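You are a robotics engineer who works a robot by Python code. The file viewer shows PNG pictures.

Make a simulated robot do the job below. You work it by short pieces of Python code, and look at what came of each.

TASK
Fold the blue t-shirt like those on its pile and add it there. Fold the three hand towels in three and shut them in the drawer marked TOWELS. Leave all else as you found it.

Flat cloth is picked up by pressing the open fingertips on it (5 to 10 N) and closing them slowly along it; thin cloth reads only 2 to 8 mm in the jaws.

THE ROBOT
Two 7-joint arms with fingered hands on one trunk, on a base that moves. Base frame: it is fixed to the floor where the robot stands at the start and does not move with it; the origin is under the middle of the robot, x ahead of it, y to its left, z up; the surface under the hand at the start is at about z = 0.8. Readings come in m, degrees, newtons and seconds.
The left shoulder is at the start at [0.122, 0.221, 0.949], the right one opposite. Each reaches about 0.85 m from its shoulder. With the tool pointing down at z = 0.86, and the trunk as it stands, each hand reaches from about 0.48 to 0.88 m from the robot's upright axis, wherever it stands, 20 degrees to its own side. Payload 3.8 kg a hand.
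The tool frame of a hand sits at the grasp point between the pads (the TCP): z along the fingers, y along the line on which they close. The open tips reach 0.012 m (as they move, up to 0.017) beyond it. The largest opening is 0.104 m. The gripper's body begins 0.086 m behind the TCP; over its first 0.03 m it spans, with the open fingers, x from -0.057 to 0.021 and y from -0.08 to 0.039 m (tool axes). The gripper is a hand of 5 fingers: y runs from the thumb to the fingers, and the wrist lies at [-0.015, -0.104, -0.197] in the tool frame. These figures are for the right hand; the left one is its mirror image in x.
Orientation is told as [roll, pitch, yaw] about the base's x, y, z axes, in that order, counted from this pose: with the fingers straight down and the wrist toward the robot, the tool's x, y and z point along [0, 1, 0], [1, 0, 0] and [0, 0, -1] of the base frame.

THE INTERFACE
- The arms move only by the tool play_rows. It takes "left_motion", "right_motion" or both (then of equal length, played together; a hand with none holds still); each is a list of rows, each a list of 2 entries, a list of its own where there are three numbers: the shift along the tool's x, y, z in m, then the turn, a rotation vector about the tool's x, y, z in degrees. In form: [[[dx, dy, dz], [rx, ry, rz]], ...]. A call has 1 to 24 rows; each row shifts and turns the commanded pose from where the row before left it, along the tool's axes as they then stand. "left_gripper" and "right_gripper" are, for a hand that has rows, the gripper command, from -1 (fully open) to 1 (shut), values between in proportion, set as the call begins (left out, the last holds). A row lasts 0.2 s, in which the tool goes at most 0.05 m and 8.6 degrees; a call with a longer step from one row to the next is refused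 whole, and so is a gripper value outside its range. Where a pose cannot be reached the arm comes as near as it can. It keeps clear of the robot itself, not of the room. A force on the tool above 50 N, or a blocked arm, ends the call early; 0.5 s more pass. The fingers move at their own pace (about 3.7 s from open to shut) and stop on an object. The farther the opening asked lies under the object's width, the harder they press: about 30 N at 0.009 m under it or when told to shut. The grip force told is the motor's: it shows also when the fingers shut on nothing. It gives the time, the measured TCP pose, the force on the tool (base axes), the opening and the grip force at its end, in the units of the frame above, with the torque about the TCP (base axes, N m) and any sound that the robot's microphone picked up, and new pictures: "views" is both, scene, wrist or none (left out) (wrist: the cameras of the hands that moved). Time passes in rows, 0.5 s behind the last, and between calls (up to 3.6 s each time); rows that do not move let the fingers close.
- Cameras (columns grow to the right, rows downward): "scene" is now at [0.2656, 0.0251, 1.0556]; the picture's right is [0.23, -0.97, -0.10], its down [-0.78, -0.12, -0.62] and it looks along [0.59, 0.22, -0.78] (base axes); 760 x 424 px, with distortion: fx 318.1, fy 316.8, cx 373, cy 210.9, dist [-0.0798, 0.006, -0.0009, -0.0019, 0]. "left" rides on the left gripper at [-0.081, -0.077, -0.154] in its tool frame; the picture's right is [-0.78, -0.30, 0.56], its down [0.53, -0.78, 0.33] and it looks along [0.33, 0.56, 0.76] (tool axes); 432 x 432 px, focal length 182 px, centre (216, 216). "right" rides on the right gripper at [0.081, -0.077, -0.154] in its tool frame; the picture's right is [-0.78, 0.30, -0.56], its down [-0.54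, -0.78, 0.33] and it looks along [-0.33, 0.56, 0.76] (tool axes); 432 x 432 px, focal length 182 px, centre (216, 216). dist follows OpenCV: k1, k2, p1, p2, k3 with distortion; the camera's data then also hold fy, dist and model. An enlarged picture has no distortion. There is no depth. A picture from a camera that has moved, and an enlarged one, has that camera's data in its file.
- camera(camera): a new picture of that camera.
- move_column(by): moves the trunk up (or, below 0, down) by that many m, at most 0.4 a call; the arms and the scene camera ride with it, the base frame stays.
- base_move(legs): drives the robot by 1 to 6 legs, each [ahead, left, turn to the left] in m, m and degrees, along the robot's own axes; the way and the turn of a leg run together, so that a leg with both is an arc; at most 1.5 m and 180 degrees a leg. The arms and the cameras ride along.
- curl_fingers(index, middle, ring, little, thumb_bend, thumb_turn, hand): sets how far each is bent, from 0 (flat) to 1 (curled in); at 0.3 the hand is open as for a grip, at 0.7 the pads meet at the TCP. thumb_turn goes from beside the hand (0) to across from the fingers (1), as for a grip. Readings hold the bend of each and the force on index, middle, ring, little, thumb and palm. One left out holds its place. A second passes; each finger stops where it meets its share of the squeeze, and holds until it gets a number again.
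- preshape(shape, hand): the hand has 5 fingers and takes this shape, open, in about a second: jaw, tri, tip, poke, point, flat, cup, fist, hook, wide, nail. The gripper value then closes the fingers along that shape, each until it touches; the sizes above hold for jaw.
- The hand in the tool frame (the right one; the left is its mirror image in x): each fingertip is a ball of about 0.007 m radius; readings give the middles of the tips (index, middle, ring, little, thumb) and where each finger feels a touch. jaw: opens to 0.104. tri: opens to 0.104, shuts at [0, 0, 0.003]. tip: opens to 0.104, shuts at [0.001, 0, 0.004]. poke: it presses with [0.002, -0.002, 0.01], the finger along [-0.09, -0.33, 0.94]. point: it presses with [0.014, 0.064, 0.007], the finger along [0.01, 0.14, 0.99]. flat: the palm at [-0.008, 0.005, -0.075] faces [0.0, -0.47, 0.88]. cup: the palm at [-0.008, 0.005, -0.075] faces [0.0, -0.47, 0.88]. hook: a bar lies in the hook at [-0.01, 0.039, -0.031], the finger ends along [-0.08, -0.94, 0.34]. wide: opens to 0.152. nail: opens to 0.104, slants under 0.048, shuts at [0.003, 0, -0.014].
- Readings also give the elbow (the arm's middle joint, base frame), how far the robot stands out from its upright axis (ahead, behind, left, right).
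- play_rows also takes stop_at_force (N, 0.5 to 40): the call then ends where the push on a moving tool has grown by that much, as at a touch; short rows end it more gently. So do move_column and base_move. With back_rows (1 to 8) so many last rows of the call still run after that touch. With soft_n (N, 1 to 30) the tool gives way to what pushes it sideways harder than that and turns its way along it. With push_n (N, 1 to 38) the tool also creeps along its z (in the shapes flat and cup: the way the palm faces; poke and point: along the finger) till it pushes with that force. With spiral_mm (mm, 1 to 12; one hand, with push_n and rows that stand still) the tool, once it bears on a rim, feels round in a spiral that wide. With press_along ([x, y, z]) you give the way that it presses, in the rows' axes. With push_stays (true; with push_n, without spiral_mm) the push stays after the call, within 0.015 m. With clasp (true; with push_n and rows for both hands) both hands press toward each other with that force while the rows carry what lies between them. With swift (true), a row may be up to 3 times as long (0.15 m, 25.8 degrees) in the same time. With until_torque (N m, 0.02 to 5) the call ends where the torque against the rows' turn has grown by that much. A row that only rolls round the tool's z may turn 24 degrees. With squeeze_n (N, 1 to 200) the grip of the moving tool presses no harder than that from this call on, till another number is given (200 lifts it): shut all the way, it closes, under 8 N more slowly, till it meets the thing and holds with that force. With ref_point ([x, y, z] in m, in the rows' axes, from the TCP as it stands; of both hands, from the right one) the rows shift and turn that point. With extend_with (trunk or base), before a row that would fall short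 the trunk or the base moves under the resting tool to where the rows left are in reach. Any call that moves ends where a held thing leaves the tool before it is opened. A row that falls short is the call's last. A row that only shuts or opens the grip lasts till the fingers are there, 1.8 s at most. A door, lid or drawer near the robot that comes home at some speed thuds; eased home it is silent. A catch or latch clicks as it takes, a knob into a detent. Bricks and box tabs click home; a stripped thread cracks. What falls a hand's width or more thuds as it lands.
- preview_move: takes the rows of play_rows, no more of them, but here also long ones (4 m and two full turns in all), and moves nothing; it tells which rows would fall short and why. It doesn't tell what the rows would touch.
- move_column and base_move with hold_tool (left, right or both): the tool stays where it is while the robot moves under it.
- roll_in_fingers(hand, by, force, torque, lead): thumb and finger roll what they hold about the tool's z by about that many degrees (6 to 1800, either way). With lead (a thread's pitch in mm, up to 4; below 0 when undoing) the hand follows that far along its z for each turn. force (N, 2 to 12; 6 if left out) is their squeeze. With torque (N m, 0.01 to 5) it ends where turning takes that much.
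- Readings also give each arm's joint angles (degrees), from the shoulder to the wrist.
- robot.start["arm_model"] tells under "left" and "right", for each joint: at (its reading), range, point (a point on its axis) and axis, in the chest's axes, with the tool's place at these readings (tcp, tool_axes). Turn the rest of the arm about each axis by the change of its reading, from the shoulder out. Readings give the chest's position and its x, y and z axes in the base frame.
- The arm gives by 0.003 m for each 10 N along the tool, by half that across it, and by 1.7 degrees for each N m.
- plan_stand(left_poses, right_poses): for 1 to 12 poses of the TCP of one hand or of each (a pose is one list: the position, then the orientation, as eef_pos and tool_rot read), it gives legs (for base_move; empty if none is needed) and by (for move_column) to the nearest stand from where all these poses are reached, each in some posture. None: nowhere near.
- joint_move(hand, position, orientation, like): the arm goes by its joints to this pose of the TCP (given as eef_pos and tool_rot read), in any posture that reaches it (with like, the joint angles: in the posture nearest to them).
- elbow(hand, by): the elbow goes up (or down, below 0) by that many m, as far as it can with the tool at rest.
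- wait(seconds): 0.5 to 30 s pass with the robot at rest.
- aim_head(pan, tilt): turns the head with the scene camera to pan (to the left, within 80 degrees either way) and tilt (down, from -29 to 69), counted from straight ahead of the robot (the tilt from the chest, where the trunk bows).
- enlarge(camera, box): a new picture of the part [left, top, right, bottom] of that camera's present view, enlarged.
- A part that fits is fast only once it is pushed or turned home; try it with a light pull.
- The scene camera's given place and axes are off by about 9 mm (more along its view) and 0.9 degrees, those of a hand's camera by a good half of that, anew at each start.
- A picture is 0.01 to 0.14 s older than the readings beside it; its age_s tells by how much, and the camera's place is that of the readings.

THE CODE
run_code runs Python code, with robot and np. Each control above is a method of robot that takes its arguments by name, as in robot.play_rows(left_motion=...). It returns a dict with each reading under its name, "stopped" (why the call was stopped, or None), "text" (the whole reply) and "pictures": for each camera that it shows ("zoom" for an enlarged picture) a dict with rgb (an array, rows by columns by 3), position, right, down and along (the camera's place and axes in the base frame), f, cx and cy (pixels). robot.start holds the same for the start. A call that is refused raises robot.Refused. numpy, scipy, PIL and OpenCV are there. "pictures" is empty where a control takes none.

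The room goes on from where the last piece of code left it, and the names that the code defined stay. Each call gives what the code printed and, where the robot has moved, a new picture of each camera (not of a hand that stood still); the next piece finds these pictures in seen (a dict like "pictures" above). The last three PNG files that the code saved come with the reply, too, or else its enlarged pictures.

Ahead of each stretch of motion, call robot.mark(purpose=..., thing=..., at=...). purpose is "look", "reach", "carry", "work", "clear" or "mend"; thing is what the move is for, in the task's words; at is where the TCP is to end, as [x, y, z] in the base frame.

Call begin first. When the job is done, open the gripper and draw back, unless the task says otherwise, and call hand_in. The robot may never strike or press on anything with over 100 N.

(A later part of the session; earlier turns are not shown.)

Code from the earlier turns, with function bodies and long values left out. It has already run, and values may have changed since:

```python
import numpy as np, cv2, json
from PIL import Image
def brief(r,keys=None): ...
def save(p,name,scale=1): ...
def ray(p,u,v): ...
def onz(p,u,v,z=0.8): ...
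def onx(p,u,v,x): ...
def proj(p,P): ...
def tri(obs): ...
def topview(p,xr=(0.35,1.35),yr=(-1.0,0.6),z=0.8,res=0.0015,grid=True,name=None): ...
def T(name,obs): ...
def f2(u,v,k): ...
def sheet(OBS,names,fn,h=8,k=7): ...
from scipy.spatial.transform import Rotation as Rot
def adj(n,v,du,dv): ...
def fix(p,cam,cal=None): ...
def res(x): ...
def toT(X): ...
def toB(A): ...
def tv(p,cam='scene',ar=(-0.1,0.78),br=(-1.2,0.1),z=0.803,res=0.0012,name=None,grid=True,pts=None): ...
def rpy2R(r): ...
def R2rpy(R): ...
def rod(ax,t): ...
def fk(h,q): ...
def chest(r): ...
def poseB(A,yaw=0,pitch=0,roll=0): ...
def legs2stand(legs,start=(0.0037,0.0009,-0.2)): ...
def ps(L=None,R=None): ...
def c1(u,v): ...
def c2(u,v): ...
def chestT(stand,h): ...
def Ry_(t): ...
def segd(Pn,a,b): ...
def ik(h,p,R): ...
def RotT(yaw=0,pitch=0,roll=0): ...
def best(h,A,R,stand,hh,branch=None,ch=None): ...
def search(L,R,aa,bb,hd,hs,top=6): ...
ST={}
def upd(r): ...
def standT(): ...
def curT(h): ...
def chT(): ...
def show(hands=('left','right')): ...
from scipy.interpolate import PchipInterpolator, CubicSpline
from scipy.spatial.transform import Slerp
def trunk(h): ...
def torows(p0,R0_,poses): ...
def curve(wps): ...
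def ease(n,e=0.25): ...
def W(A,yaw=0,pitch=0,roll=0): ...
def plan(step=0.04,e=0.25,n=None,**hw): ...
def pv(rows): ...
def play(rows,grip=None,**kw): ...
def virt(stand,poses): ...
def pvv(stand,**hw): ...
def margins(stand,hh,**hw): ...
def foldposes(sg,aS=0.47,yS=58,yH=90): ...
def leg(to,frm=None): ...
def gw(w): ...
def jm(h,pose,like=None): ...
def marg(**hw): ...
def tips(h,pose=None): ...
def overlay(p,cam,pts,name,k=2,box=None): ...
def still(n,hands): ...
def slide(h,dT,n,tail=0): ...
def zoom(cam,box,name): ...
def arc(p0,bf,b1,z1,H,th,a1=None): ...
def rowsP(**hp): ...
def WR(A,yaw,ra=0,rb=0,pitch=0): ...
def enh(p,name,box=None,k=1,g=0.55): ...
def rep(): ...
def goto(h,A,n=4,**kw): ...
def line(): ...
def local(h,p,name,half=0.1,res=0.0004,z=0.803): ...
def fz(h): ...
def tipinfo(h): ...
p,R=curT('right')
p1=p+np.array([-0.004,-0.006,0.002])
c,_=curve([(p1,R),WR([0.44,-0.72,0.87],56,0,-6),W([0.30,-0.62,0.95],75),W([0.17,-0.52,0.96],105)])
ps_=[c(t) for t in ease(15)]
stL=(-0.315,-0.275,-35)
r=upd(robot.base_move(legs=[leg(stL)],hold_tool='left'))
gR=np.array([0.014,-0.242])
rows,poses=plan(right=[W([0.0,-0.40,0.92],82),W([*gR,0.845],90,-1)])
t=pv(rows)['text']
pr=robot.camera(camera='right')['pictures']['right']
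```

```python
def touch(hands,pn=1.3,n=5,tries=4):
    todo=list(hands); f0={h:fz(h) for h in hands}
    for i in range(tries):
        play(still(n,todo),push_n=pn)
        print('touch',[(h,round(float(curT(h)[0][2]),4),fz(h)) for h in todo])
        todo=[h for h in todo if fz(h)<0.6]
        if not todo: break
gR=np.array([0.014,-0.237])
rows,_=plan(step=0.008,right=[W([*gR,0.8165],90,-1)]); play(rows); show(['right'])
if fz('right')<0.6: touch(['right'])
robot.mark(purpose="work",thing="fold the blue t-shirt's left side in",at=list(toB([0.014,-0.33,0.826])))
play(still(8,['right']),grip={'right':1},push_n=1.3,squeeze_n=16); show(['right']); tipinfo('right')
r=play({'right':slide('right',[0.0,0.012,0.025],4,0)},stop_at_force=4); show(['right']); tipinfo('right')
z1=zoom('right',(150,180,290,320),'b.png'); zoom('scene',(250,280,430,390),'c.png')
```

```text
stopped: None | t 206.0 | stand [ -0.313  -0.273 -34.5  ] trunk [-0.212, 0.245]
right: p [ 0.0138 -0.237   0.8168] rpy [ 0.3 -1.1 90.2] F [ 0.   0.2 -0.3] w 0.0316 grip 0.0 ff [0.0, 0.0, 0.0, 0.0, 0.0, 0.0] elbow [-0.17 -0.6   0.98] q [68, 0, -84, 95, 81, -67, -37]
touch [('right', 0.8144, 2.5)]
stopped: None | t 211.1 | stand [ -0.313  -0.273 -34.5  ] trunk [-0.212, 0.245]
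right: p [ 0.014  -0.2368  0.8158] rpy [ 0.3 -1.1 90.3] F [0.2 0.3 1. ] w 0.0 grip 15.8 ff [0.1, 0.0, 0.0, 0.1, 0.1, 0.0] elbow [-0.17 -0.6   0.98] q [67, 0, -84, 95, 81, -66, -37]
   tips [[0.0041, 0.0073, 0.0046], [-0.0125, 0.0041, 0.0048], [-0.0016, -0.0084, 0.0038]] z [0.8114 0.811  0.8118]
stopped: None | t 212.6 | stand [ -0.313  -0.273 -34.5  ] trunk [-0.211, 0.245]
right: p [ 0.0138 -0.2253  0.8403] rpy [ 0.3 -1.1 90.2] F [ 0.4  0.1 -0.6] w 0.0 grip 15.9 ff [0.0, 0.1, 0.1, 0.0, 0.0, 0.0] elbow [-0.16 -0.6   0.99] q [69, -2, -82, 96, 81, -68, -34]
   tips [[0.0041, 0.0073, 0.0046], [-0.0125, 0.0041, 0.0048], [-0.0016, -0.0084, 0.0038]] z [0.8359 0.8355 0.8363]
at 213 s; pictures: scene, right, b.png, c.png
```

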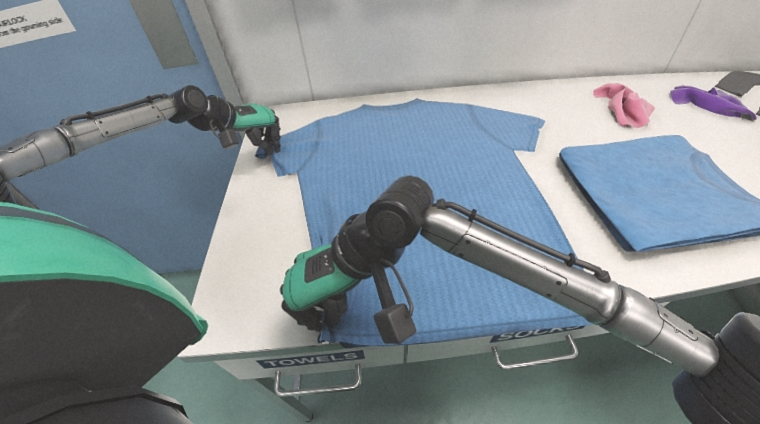

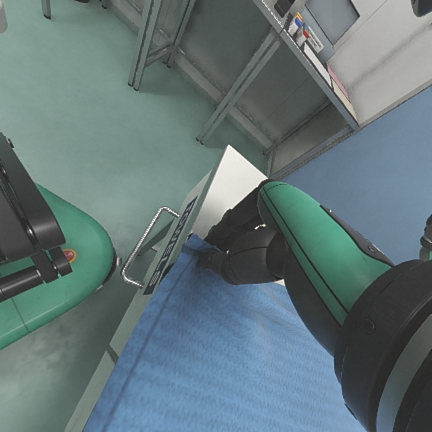

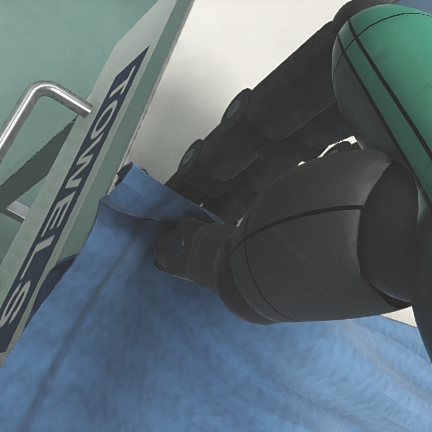

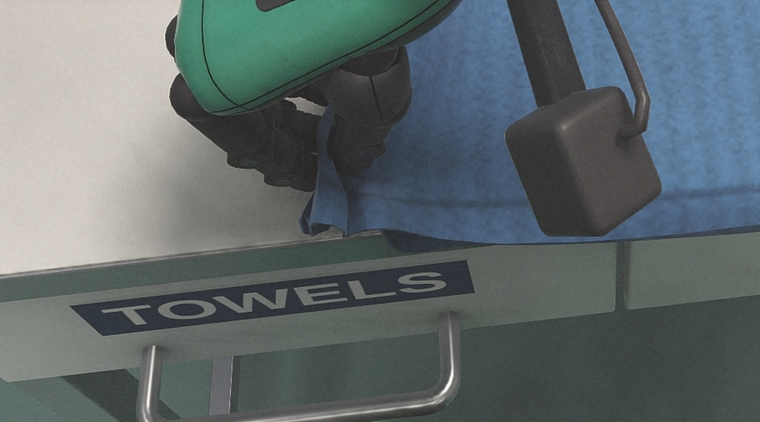

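```python
r=play({'right':slide('right',[0.0,0.037,0.0],5,0)},stop_at_force=4); show(['right'])
psn=robot.camera(camera='scene')['pictures']['scene']
tv(psn,name='a.png',br=(-0.9,0.1),ar=(-0.2,0.75),res=0.001)
z1=zoom('right',(100,200,290,390),'b.png'); zoom('scene',(230,270,450,390),'c.png')
```

```text
stopped: None | t 214.8 | stand [ -0.313  -0.273 -34.5  ] trunk [-0.211, 0.245]
right: p [ 0.0142 -0.1883  0.8402] rpy [ 0.3 -1.  90.3] F [-0.1  0.1 -0.6] w 0.0 grip 16.0 ff [0.0, 0.0, 0.0, 0.0, 0.1, 0.0] elbow [-0.14 -0.58  1.02] q [76, -7, -89, 92, 85, -61, -30]
at 216 s; pictures: scene, right, a.png, b.png, c.png
```

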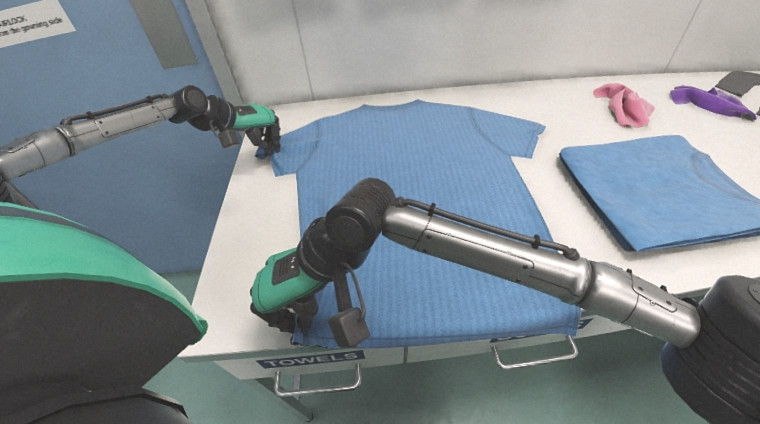

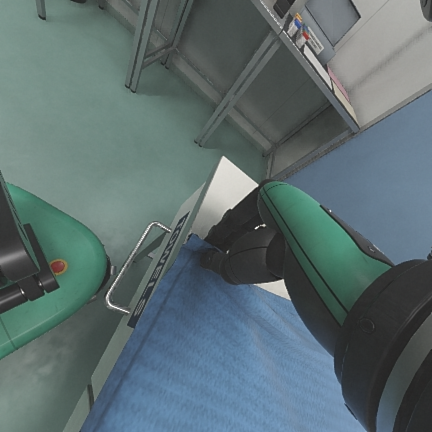

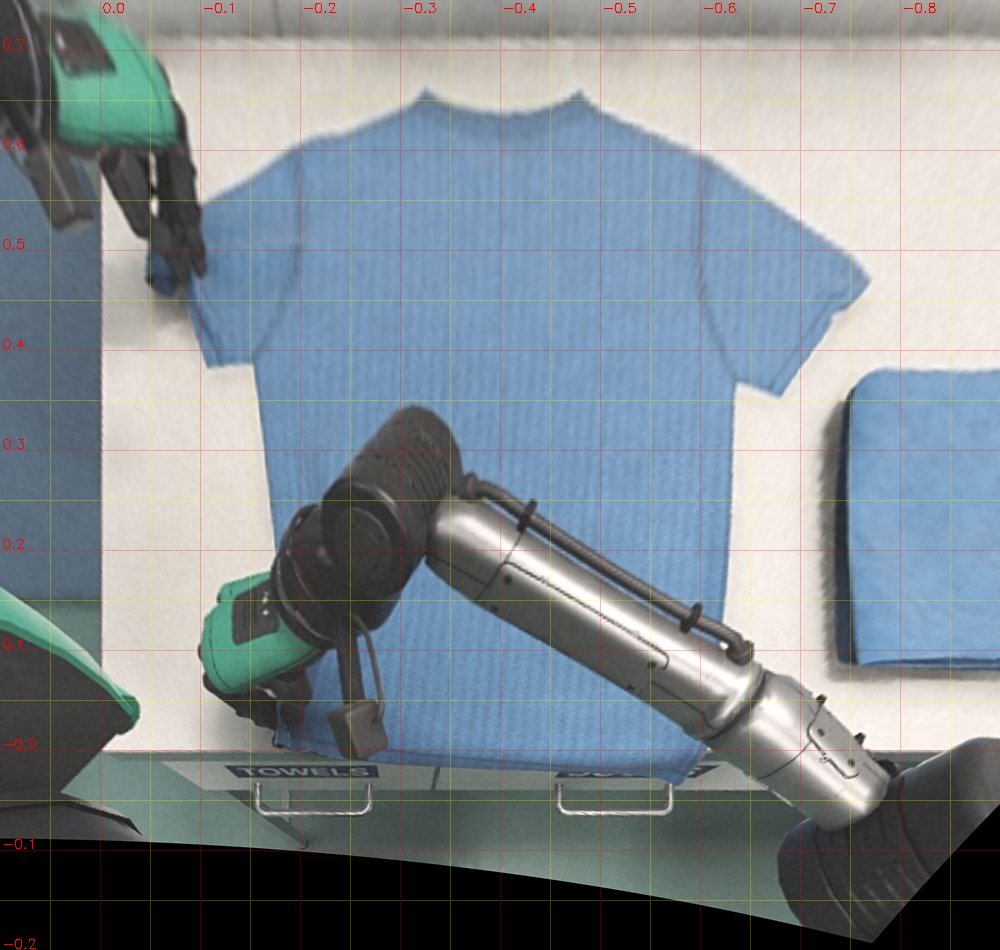

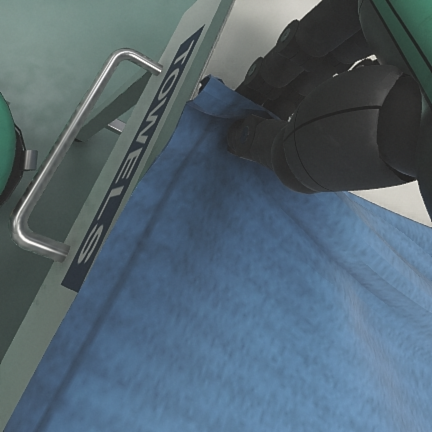

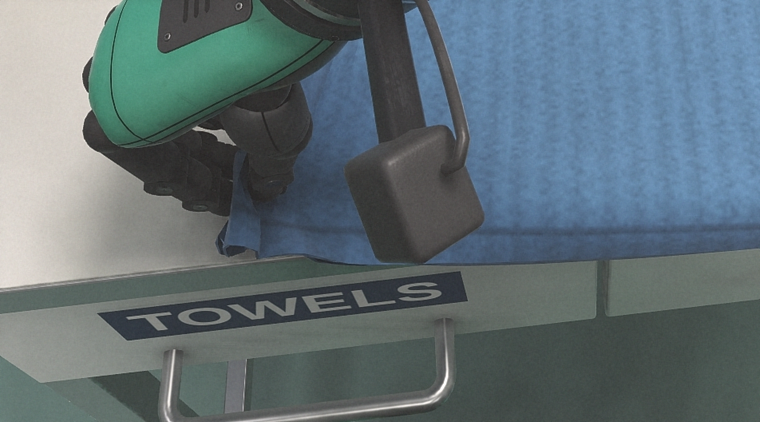

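```python
zoom('scene',(440,140,600,270),'a.png'); zoom('scene',(470,270,610,360),'b.png'); zoom('left',(250,100,432,282),'c.png')
```

```text
at 216 s; pictures: a.png, b.png, c.png
```

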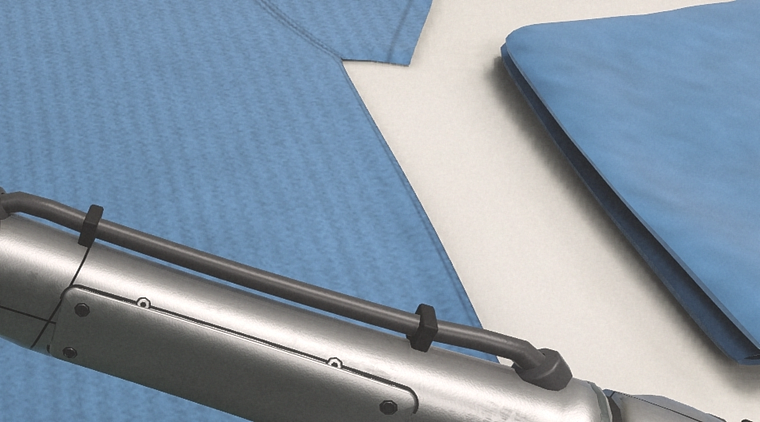

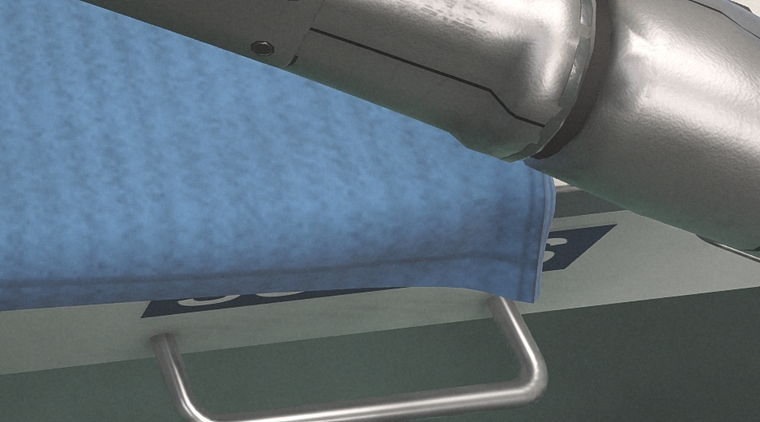

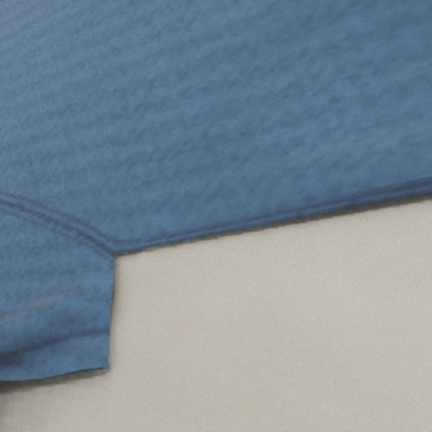

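```python
Lw=[WR([0.448,-0.135,0.895],-56,3,-14),WR([0.443,-0.20,0.938],-60,10,-14),WR([0.438,-0.275,0.945],-64,18,-14),WR([0.434,-0.35,0.912],-68,27,-15),WR([0.432,-0.402,0.845],-72,35,-16)]
Rw=[WR([0.013,-0.200,0.852],90,3),WR([0.012,-0.218,0.86],90,10),WR([0.011,-0.24,0.86],90,18),WR([0.010,-0.262,0.85],90,27),WR([0.009,-0.276,0.836],90,35)]
def sync(n=None,e=0.25,step=0.035,**hw):
    "waypoints of both hands are passed together"
    full={h:[curT(h)]+list(w) for h,w in hw.items()}; m=len(next(iter(full.values())))
    d=np.zeros(m-1)
    for w in full.values():
        Pn=np.array([x[0] for x in w]); Rs=Rot.from_matrix(np.array([x[1] for x in w]))
        d=np.maximum(d,np.maximum(np.linalg.norm(np.diff(Pn,axis=0),axis=1),np.degrees((Rs[:-1].inv()*Rs[1:]).magnitude())*step/7))
    d=np.maximum(d,1e-4); s_=np.r_[0,np.cumsum(d)]/d.sum(); s_[-1]=1; n=n or int(np.ceil(d.sum()/step))
    while True:
        ts=np.minimum(ease(n,e),1); poses={}
        for h,w in full.items():
            fp=PchipInterpolator(s_,np.array([x[0] for x in w])); sl=Slerp(s_,Rot.from_matrix(np.array([x[1] for x in w])))
            poses[h]=[(fp(t),sl(t).as_matrix()) for t in ts]
        rows=rowsP(**poses)
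        if all(np.linalg.norm(r_[0])<=min(0.0495,step*1.3) and np.linalg.norm(r_[1])<=8.5 for h in rows for r_ in rows[h]): return rows,poses
        n+=1
def dists(poses): print([round(float(np.linalg.norm(a[0]-b[0])),3) for a,b in zip(poses['left'],poses['right'])])
rows,poses=sync(step=0.028,left=Lw,right=Rw); t=pv(rows)['text']; print(len(rows['left']),t[:200]); dists(poses); marg(left=Lw,right=Rw)
if t.startswith('every'):
    robot.mark(purpose="work",thing="fold the blue t-shirt's left side in",at=list(toB([0.432,-0.402,0.845])))
    play(rows); show()
    psn=robot.camera(camera='scene')['pictures']['scene']
    tv(psn,name='a.png',br=(-0.9,0.1),ar=(-0.2,0.75),res=0.001); zoom('scene',(270,90,480,230),'b.png'); zoom('scene',(270,250,480,380),'c.png')
```

```text
14 every row is in reach
left fingertips at the last pose, as now bent (base frame): [[0.887, -0.122, 0.835], [0.9, -0.111, 0.847], [0.91, -0.106, 0.856], [0.923, -0.109, 0.872], [0.885, -0.112, 0.845]]

[0.445, 0.444, 0.442, 0.441, 0.439, 0.438, 0.437, 0.437, 0.437, 0.437, 0.438, 0.439, 0.441, 0.441]
left [(67, 0.51), (61, 0.5), (53, 0.51), (49, 0.55), (28, 0.59)]
right [(19, 0.46), (26, 0.45), (33, 0.44), (39, 0.45), (42, 0.46)]
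stopped: None | t 219.4 | stand [ -0.313  -0.273 -34.5  ] trunk [-0.211, 0.245]
left: p [ 0.4312 -0.4021  0.8445] rpy [ 28.7  26.4 -60.3] F [-1.4  0.6  2.3] w 0.0 grip 29.8 ff [0.0, 0.0, 0.1, 0.1, 0.0, 0.1] elbow [ 0.13 -0.19  1.06] q [82, 26, -66, 47, 47, -74, -20]
right: p [ 0.009  -0.2758  0.836 ] rpy [ -0.1 -35.1  90.2] F [-0.5 -0.1 -1.2] w 0.0 grip 16.2 ff [0.0, 0.0, 0.0, 0.0, 0.0, 0.0] elbow [-0.26 -0.65  0.93] q [53, 17, -72, 96, 112, -58, -72]
at 222 s; pictures: scene, right, left, a.png, b.png, c.png
```

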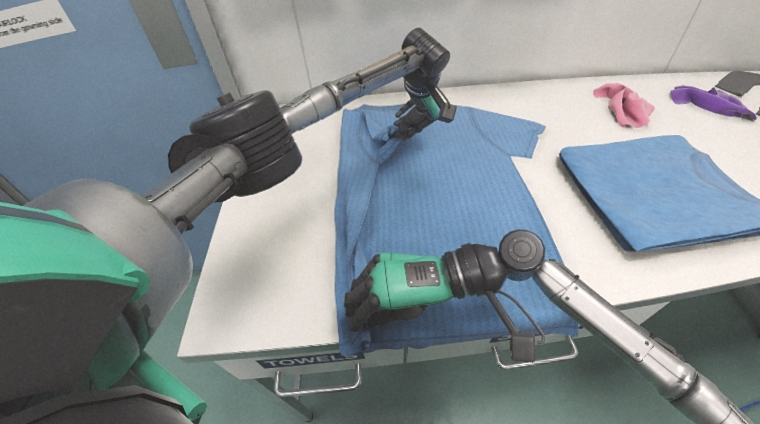

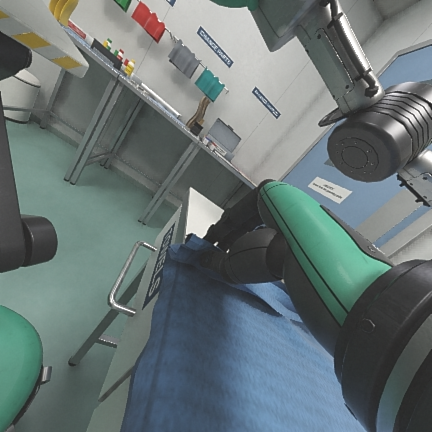

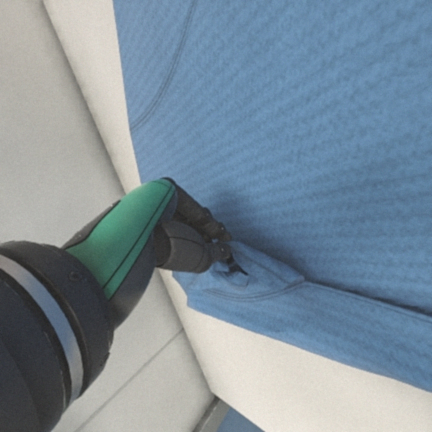

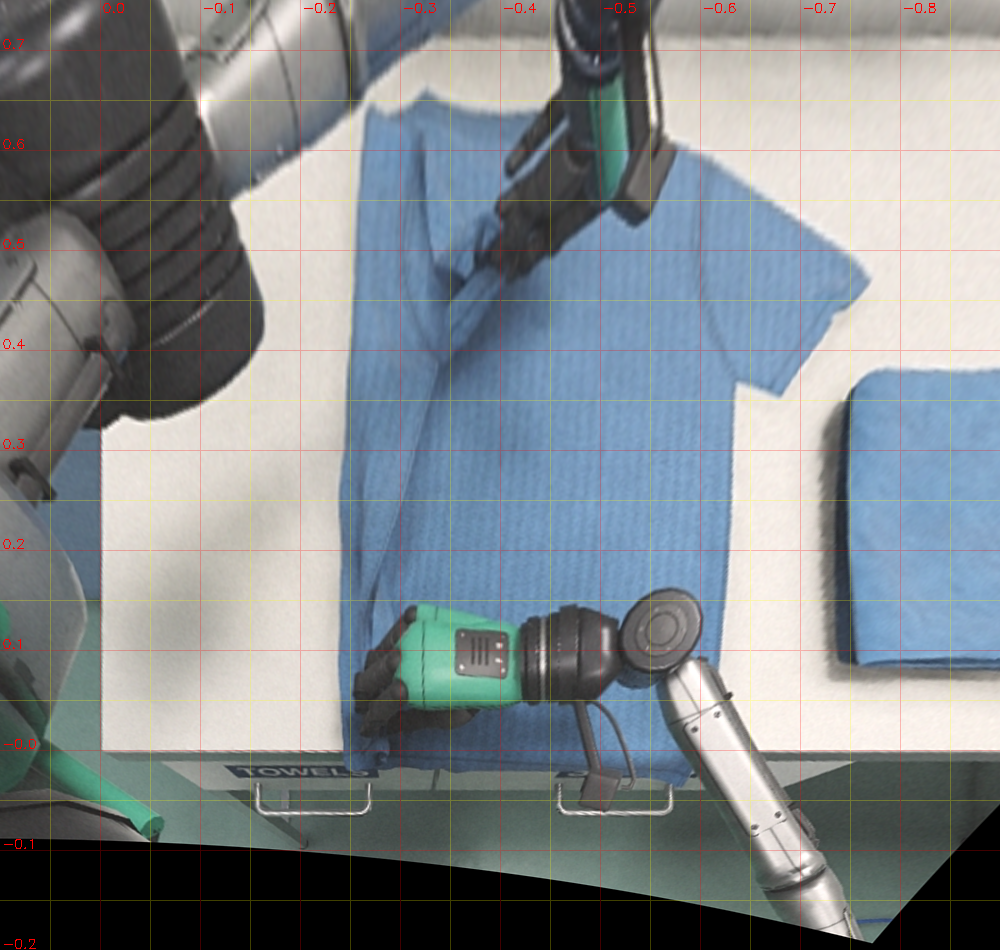

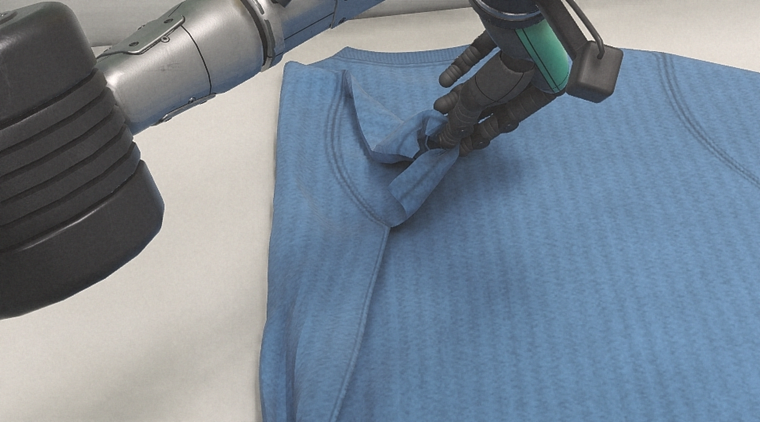

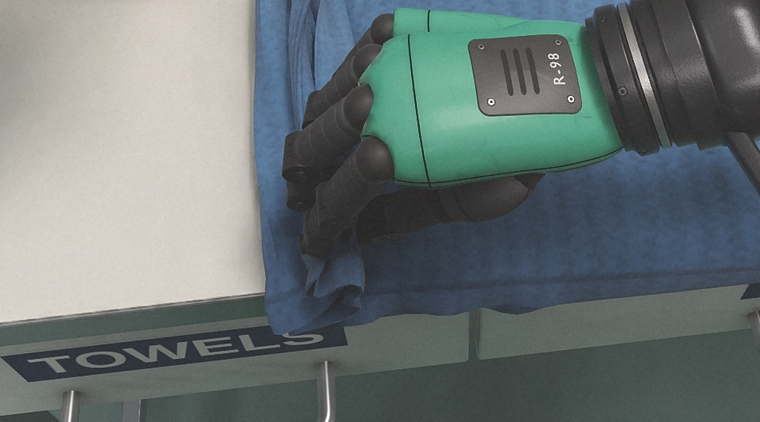

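```python
robot.mark(purpose="clear",thing="the blue t-shirt's left side",at=list(toB([0.432,-0.46,0.87])))
rows={'left':slide('left',[0,-0.006,-0.004],2,3),'right':slide('right',[0,0.0,0.0],2,3)}
play(rows,grip={'left':gw(0.03),'right':gw(0.03)}); show(); tipinfo('left'); tipinfo('right')
zoom('scene',(310,90,480,200),'b.png'); zoom('scene',(290,250,480,370),'c.png'); zoom('right',(130,190,290,350),'a.png')
```

```text
stopped: None | t 223.7 | stand [ -0.313  -0.273 -34.5  ] trunk [-0.211, 0.245]
left: p [ 0.4312 -0.4081  0.8408] rpy [ 28.6  26.2 -60.4] F [-1.5  0.4  2.3] w 0.0314 grip 0.1 ff [0.0, 0.0, 0.1, 0.1, 0.0, 0.0] elbow [ 0.13 -0.19  1.06] q [82, 24, -67, 45, 46, -74, -20]
right: p [ 0.009  -0.2756  0.836 ] rpy [ -0.1 -35.   90.2] F [-0.6  0.1 -1.2] w 0.0308 grip 0.0 ff [0.0, 0.0, 0.0, 0.0, 0.2, 0.1] elbow [-0.26 -0.65  0.93] q [53, 17, -72, 96, 112, -58, -72]
   tips [[-0.006, 0.0218, 0.0038], [0.0114, 0.0235, 0.0037], [-0.0005, -0.0226, 0.0036]] z [0.8256 0.8324 0.8477]
   tips [[0.0057, 0.0216, 0.0044], [-0.0115, 0.0217, 0.0042], [-0.0003, -0.0232, 0.0029]] z [0.8448 0.845  0.8203]
at 224 s; pictures: scene, right, left, b.png, c.png, a.png
```

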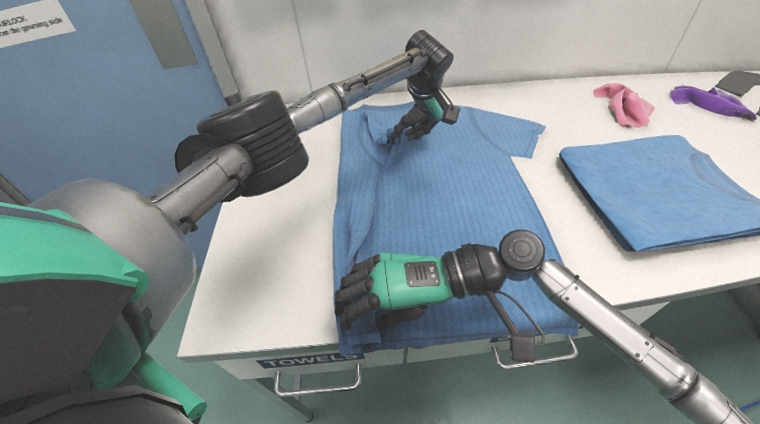

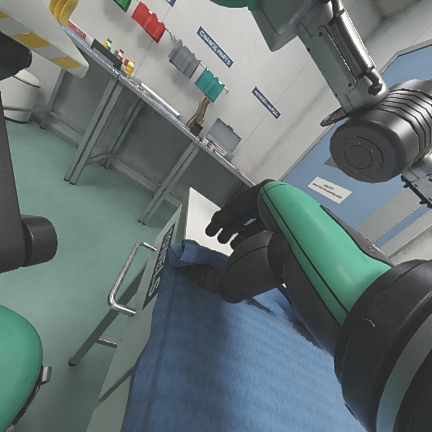

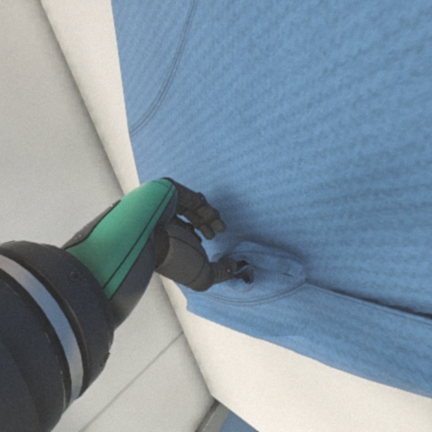

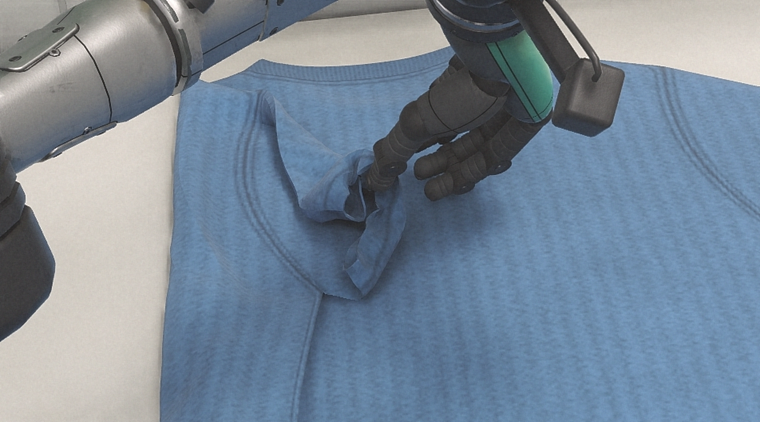

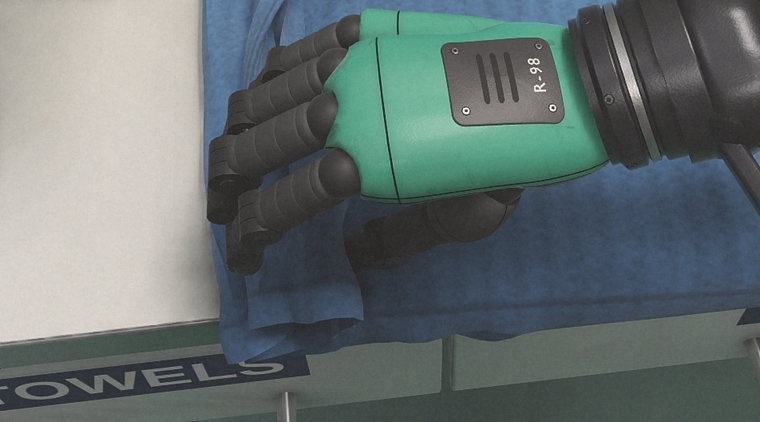

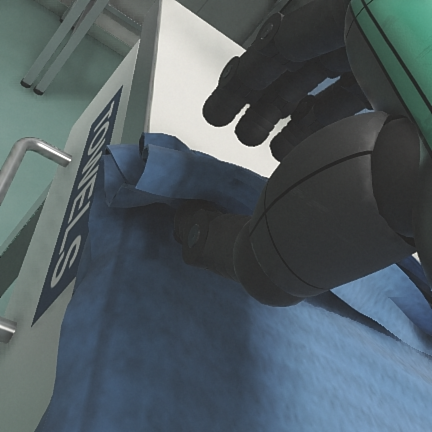

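```python
def attip(h,i,P,R):
    "TCP pose that puts fingertip i at P"
    return (np.array(P,float)-R@np.array(ST[h+'_fingertips'][i]),R)
print(tips('left'))
R1=WR([0,0,0],-72,12,-16)[1]; R2_=WR([0,0,0],-72,-5,-18)[1]
Lw=[attip('left',4,[0.436,-0.385,0.829],R1),attip('left',4,[0.44,-0.41,0.819],R2_),attip('left',4,[0.44,-0.452,0.818],R2_),attip('left',4,[0.41,-0.46,0.87],R2_),attip('left',4,[0.36,-0.40,0.96],R2_)]
Rw=[WR([0.009,-0.29,0.85],90,30),WR([0.009,-0.31,0.865],90,24),WR([0.009,-0.34,0.885],90,16),WR([0.009,-0.37,0.90],90,8),WR([0.009,-0.40,0.91],90,0)]
rows,poses=sync(step=0.02,left=Lw,right=Rw); t=pv(rows)['text']; print(len(rows['left']),t[:200]); marg(left=Lw)
print([np.round(tips('left',p)[:,2].min(),3) for p in poses['left']])
if t.startswith('every'):
    robot.mark(purpose="work",thing="smooth the blue t-shirt's left sleeve",at=list(toB(Lw[2][0])))
    play(rows); show()
    psn=robot.camera(camera='scene')['pictures']['scene']
    zoom('scene',(310,90,480,200),'b.png'); zoom('scene',(290,210,440,370),'c.png'); zoom('right',(130,130,290,290),'a.png')
```

```text
[[ 0.4365 -0.4244  0.8256]
 [ 0.4523 -0.4214  0.8324]
 [ 0.4653 -0.4182  0.8434]
 [ 0.4771 -0.4237  0.8575]
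 [ 0.4215 -0.3885  0.8477]]
21 every row is in reach
left fingertips at the last pose, as now bent (base frame): [[0.832, -0.17, 0.966], [0.847, -0.163, 0.971], [0.86, -0.154, 0.979], [0.87, -0.15, 0.995], [0.818, -0.128, 0.961]]
r
left [(52, 0.57), (56, 0.56), (40, 0.58), (66, 0.55), (67, 0.47)]
[np.float64(0.825), np.float64(0.824), np.float64(0.823), np.float64(0.822), np.float64(0.822), np.float64(0.823), np.float64(0.822), np.float64(0.819), np.float64(0.818), np.float64(0.818), np.float64(0.829), np.float64(0.85), np.float64(0.87), np.float64(0.886), np.float64(0.902), np.float64(0.917), np.float64(0.93), np.float64(0.941), np.float64(0.949), np.float64(0.956), np.float64(0.96)]
stopped: None | t 228.5 | stand [ -0.313  -0.273 -34.5  ] trunk [-0.211, 0.245]
left: p [ 0.3657 -0.4202  0.9674] rpy [ 16.  -10.3 -74. ] F [ 0.4  0.9 -0.2] w 0.0312 grip 0.0 ff [0.0, 0.1, 0.0, 0.0, 0.0, 0.0] elbow [ 0.12 -0.03  1.06] q [69, 55, -48, 93, 68, -57, -13]
right: p [ 0.0092 -0.3998  0.9104] rpy [ 0.2 -0.1 89.7] F [-0.   0.3 -0.3] w 0.0309 grip 0.1 ff [0.1, 0.0, 0.0, 0.0, 0.1, 0.0] elbow [-0.23 -0.71  1.05] q [80, 24, -74, 107, 101, -76, -46]
at 229 s; pictures: scene, right, left, b.png, c.png, a.png
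```

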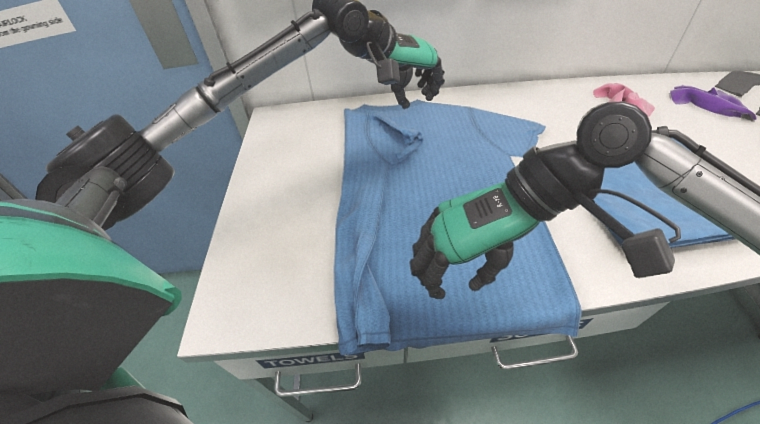

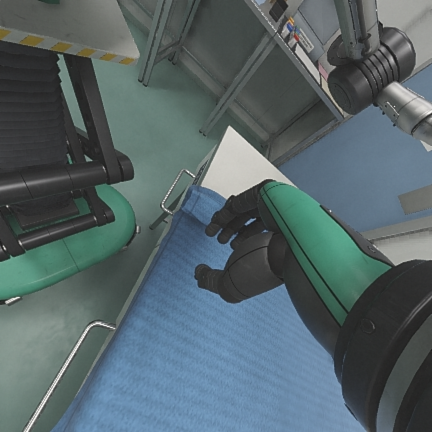

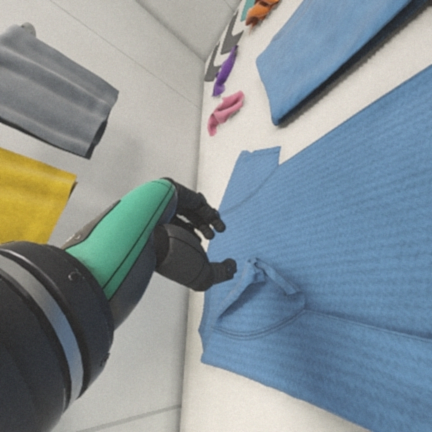

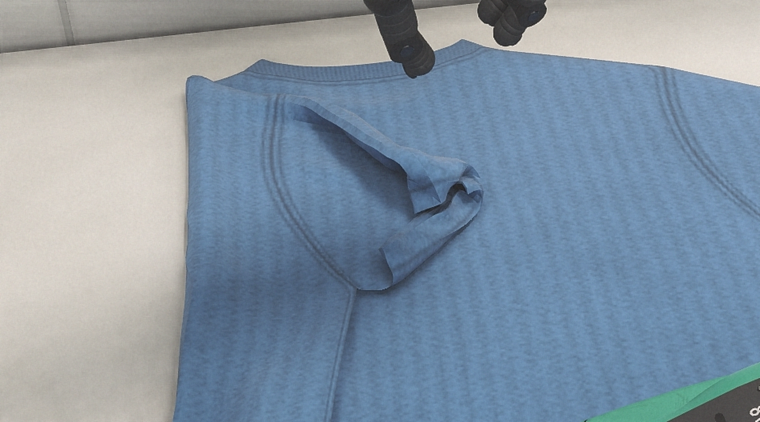

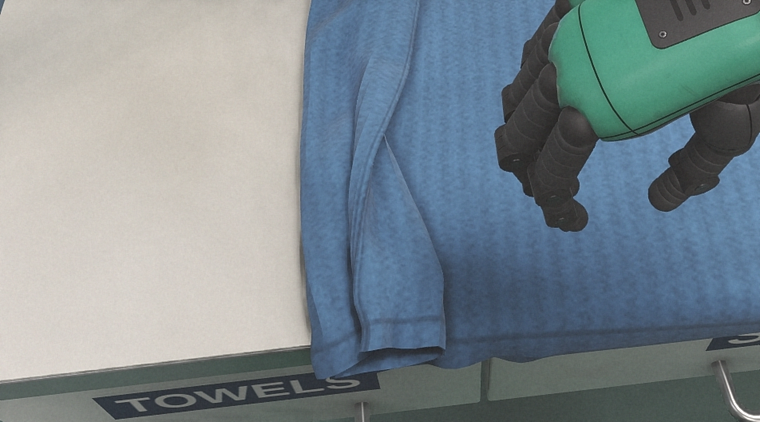

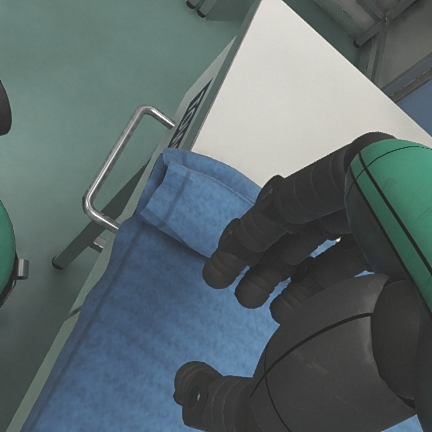

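```python
pr=robot.camera(camera='right')['pictures']['right']
a_=tv(pr,'right',ar=(-0.06,0.2),br=(-0.42,-0.16),res=0.0005,z=0.81)
b_=tv(psn,'scene',ar=(-0.06,0.2),br=(-0.42,-0.16),res=0.0005,z=0.81)
Image.fromarray(np.hstack([a_[:519,:519],b_[:519,:519]])).save('a.png')
tv(psn,name='b.png',br=(-0.9,0.1),ar=(-0.2,0.75),res=0.001)
```

```text
at 229 s; pictures: a.png, b.png
```

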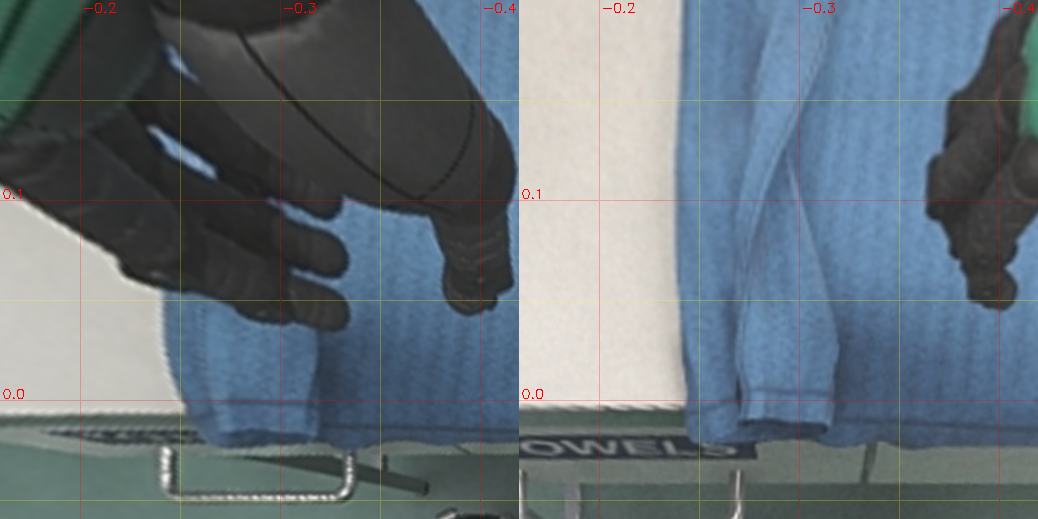

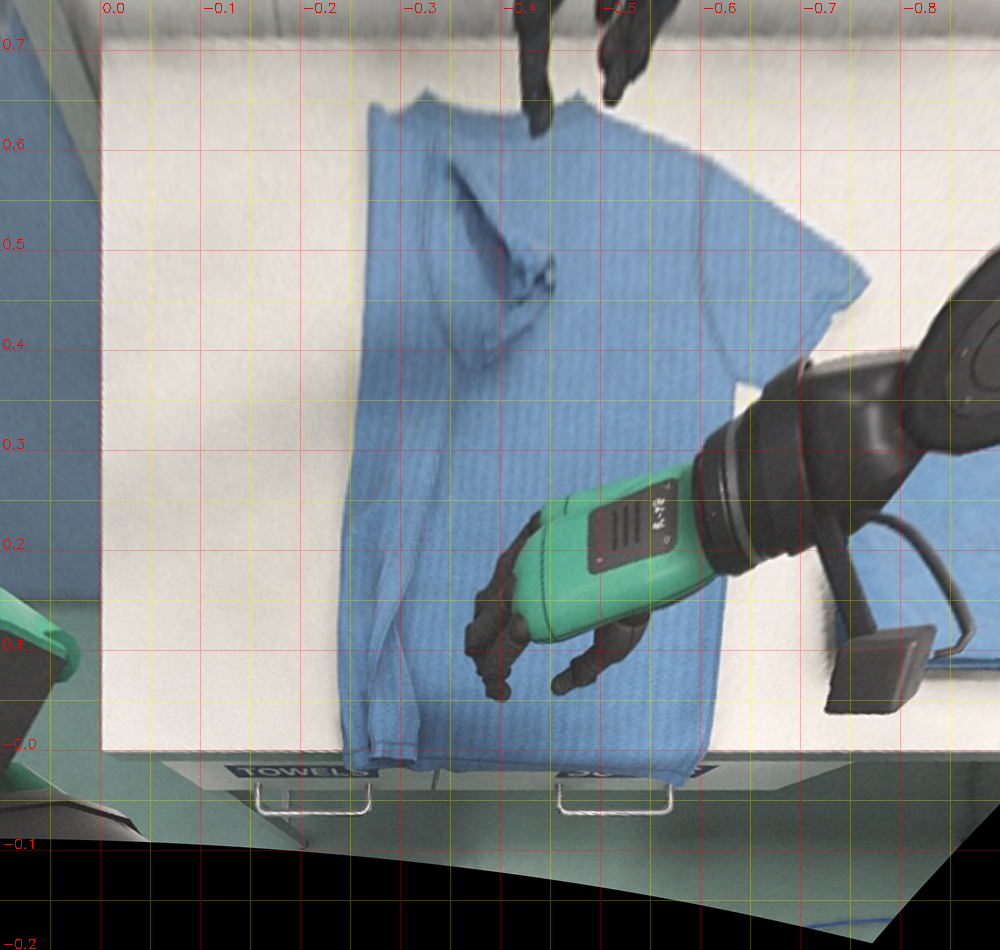

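```python
gR=np.array([0.012,-0.272])
robot.mark(purpose="work",thing="lay out the blue t-shirt's left flap at the hem",at=list(toB([0.012,-0.355,0.826])))
rows,poses=plan(step=0.025,right=[W([*gR,0.86],90,1),W([*gR,0.82],90,1)]); t=pv(rows)['text']; print(t[:60])
play(rows,grip={'right':gw(0.018)}); show(['right'])
zoom('right',(150,190,270,310),'a.png')
play(still(5,['right']),grip={'right':1},squeeze_n=14); show(['right']); tipinfo('right')
zoom('right',(150,190,270,310),'b.png')
```

```text
every row is in reach
right fingertips at the last pose, as 
stopped: None | t 230.9 | stand [ -0.313  -0.273 -34.5  ] trunk [-0.211, 0.245]
right: p [ 0.0116 -0.2723  0.8198] rpy [-0.3  1.2 90. ] F [0.1 0.3 0. ] w 0.0187 grip 0.0 ff [0.0, 0.1, 0.0, 0.0, 0.0, 0.0] elbow [-0.17 -0.64  1.01] q [75, 6, -88, 99, 86, -63, -36]
stopped: None | t 233.6 | stand [ -0.313  -0.273 -34.5  ] trunk [-0.211, 0.245]
right: p [ 0.0116 -0.2723  0.8203] rpy [-0.4  1.2 90. ] F [0.2 0.4 0.2] w 0.0 grip 13.9 ff [0.1, 0.0, 0.0, 0.1, 0.0, 0.0] elbow [-0.17 -0.64  1.01] q [75, 6, -88, 99, 86, -63, -36]
   tips [[0.0084, 0.0022, 0.0038], [-0.0129, 0.0015, 0.0054], [-0.0004, -0.0084, 0.0038]] z [0.8164 0.815  0.8167]
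at 234 s; pictures: scene, right, a.png, b.png
```

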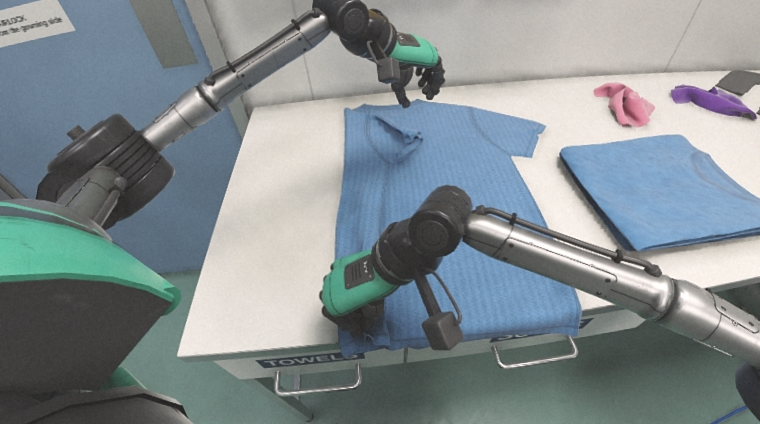

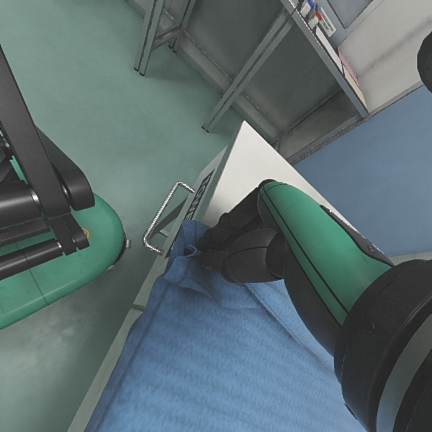

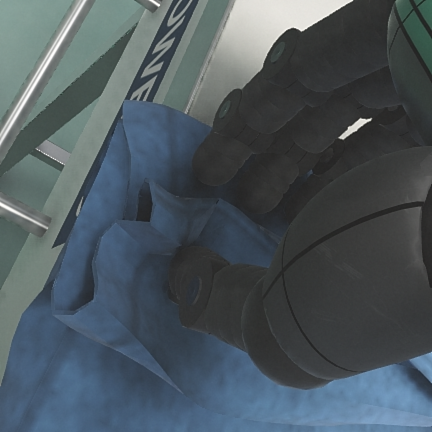

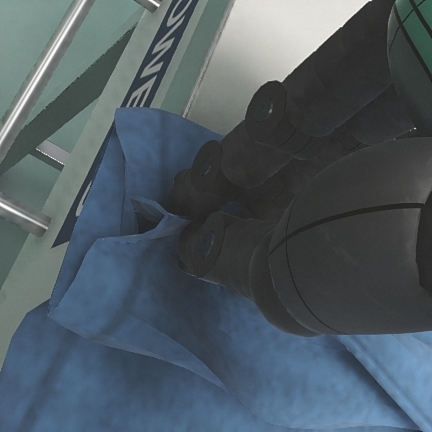

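```python
Rw=[WR([0.012,-0.283,0.846],90,6),WR([0.011,-0.31,0.858],90,18),WR([0.010,-0.335,0.848],90,30),WR([0.009,-0.349,0.829],90,40)]
rows,poses=sync(step=0.016,right=Rw); t=pv(rows)['text']; print(len(rows['right']),t[:100])
play(rows); show(['right']); zoom('scene',(290,240,480,370),'a.png')
robot.mark(purpose="clear",thing="the blue t-shirt's left flap",at=list(toB([0.05,-0.48,0.93])))
p,R=curT('right')
c,_=curve([(p+[0,-0.006,0.001],R),WR([0.009,-0.385,0.836],90,36),WR([0.02,-0.43,0.88],85,20),WR([0.06,-0.52,0.94],70,0)])
ps_=[(p+[0,-0.002,0],R),(p+[0,-0.004,0],R),(p+[0,-0.006,0.001],R)]+[c(t) for t in ease(11)]
play(rowsP(right=ps_),grip={'right':gw(0.02)}); show(['right'])
psn=robot.camera(camera='scene')['pictures']['scene']
zoom('scene',(290,210,440,370),'c.png'); tv(psn,name='b.png',br=(-0.9,0.1),ar=(-0.2,0.75),res=0.001)
```

```text
7 every row is in reach
right fingertips at the last pose, as now bent (base frame): [[0.453, -0.138, 
stopped: None | t 235.4 | stand [ -0.313  -0.273 -34.5  ] trunk [-0.211, 0.245]
right: p [ 0.0095 -0.3492  0.8286] rpy [ -0.  -40.3  90.1] F [-0.5 -0.1 -1.6] w 0.0 grip 14.1 ff [0.0, 0.1, 0.0, 0.1, 0.2, 0.0] elbow [-0.28 -0.67  0.93] q [51, 23, -67, 91, 123, -67, -84]
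stopped: None | t 238.7 | stand [ -0.313  -0.273 -34.5  ] trunk [-0.211, 0.245]
right: p [ 0.0603 -0.5199  0.9398] rpy [ 0.3  0.  70.1] F [ 0.1  0.4 -0.3] w 0.0211 grip 0.0 ff [0.0, 0.0, 0.0, 0.0, 0.0, 0.1] elbow [-0.26 -0.74  1.07] q [82, 33, -69, 97, 103, -76, -44]
at 239 s; pictures: scene, right, a.png, c.png, b.png
```

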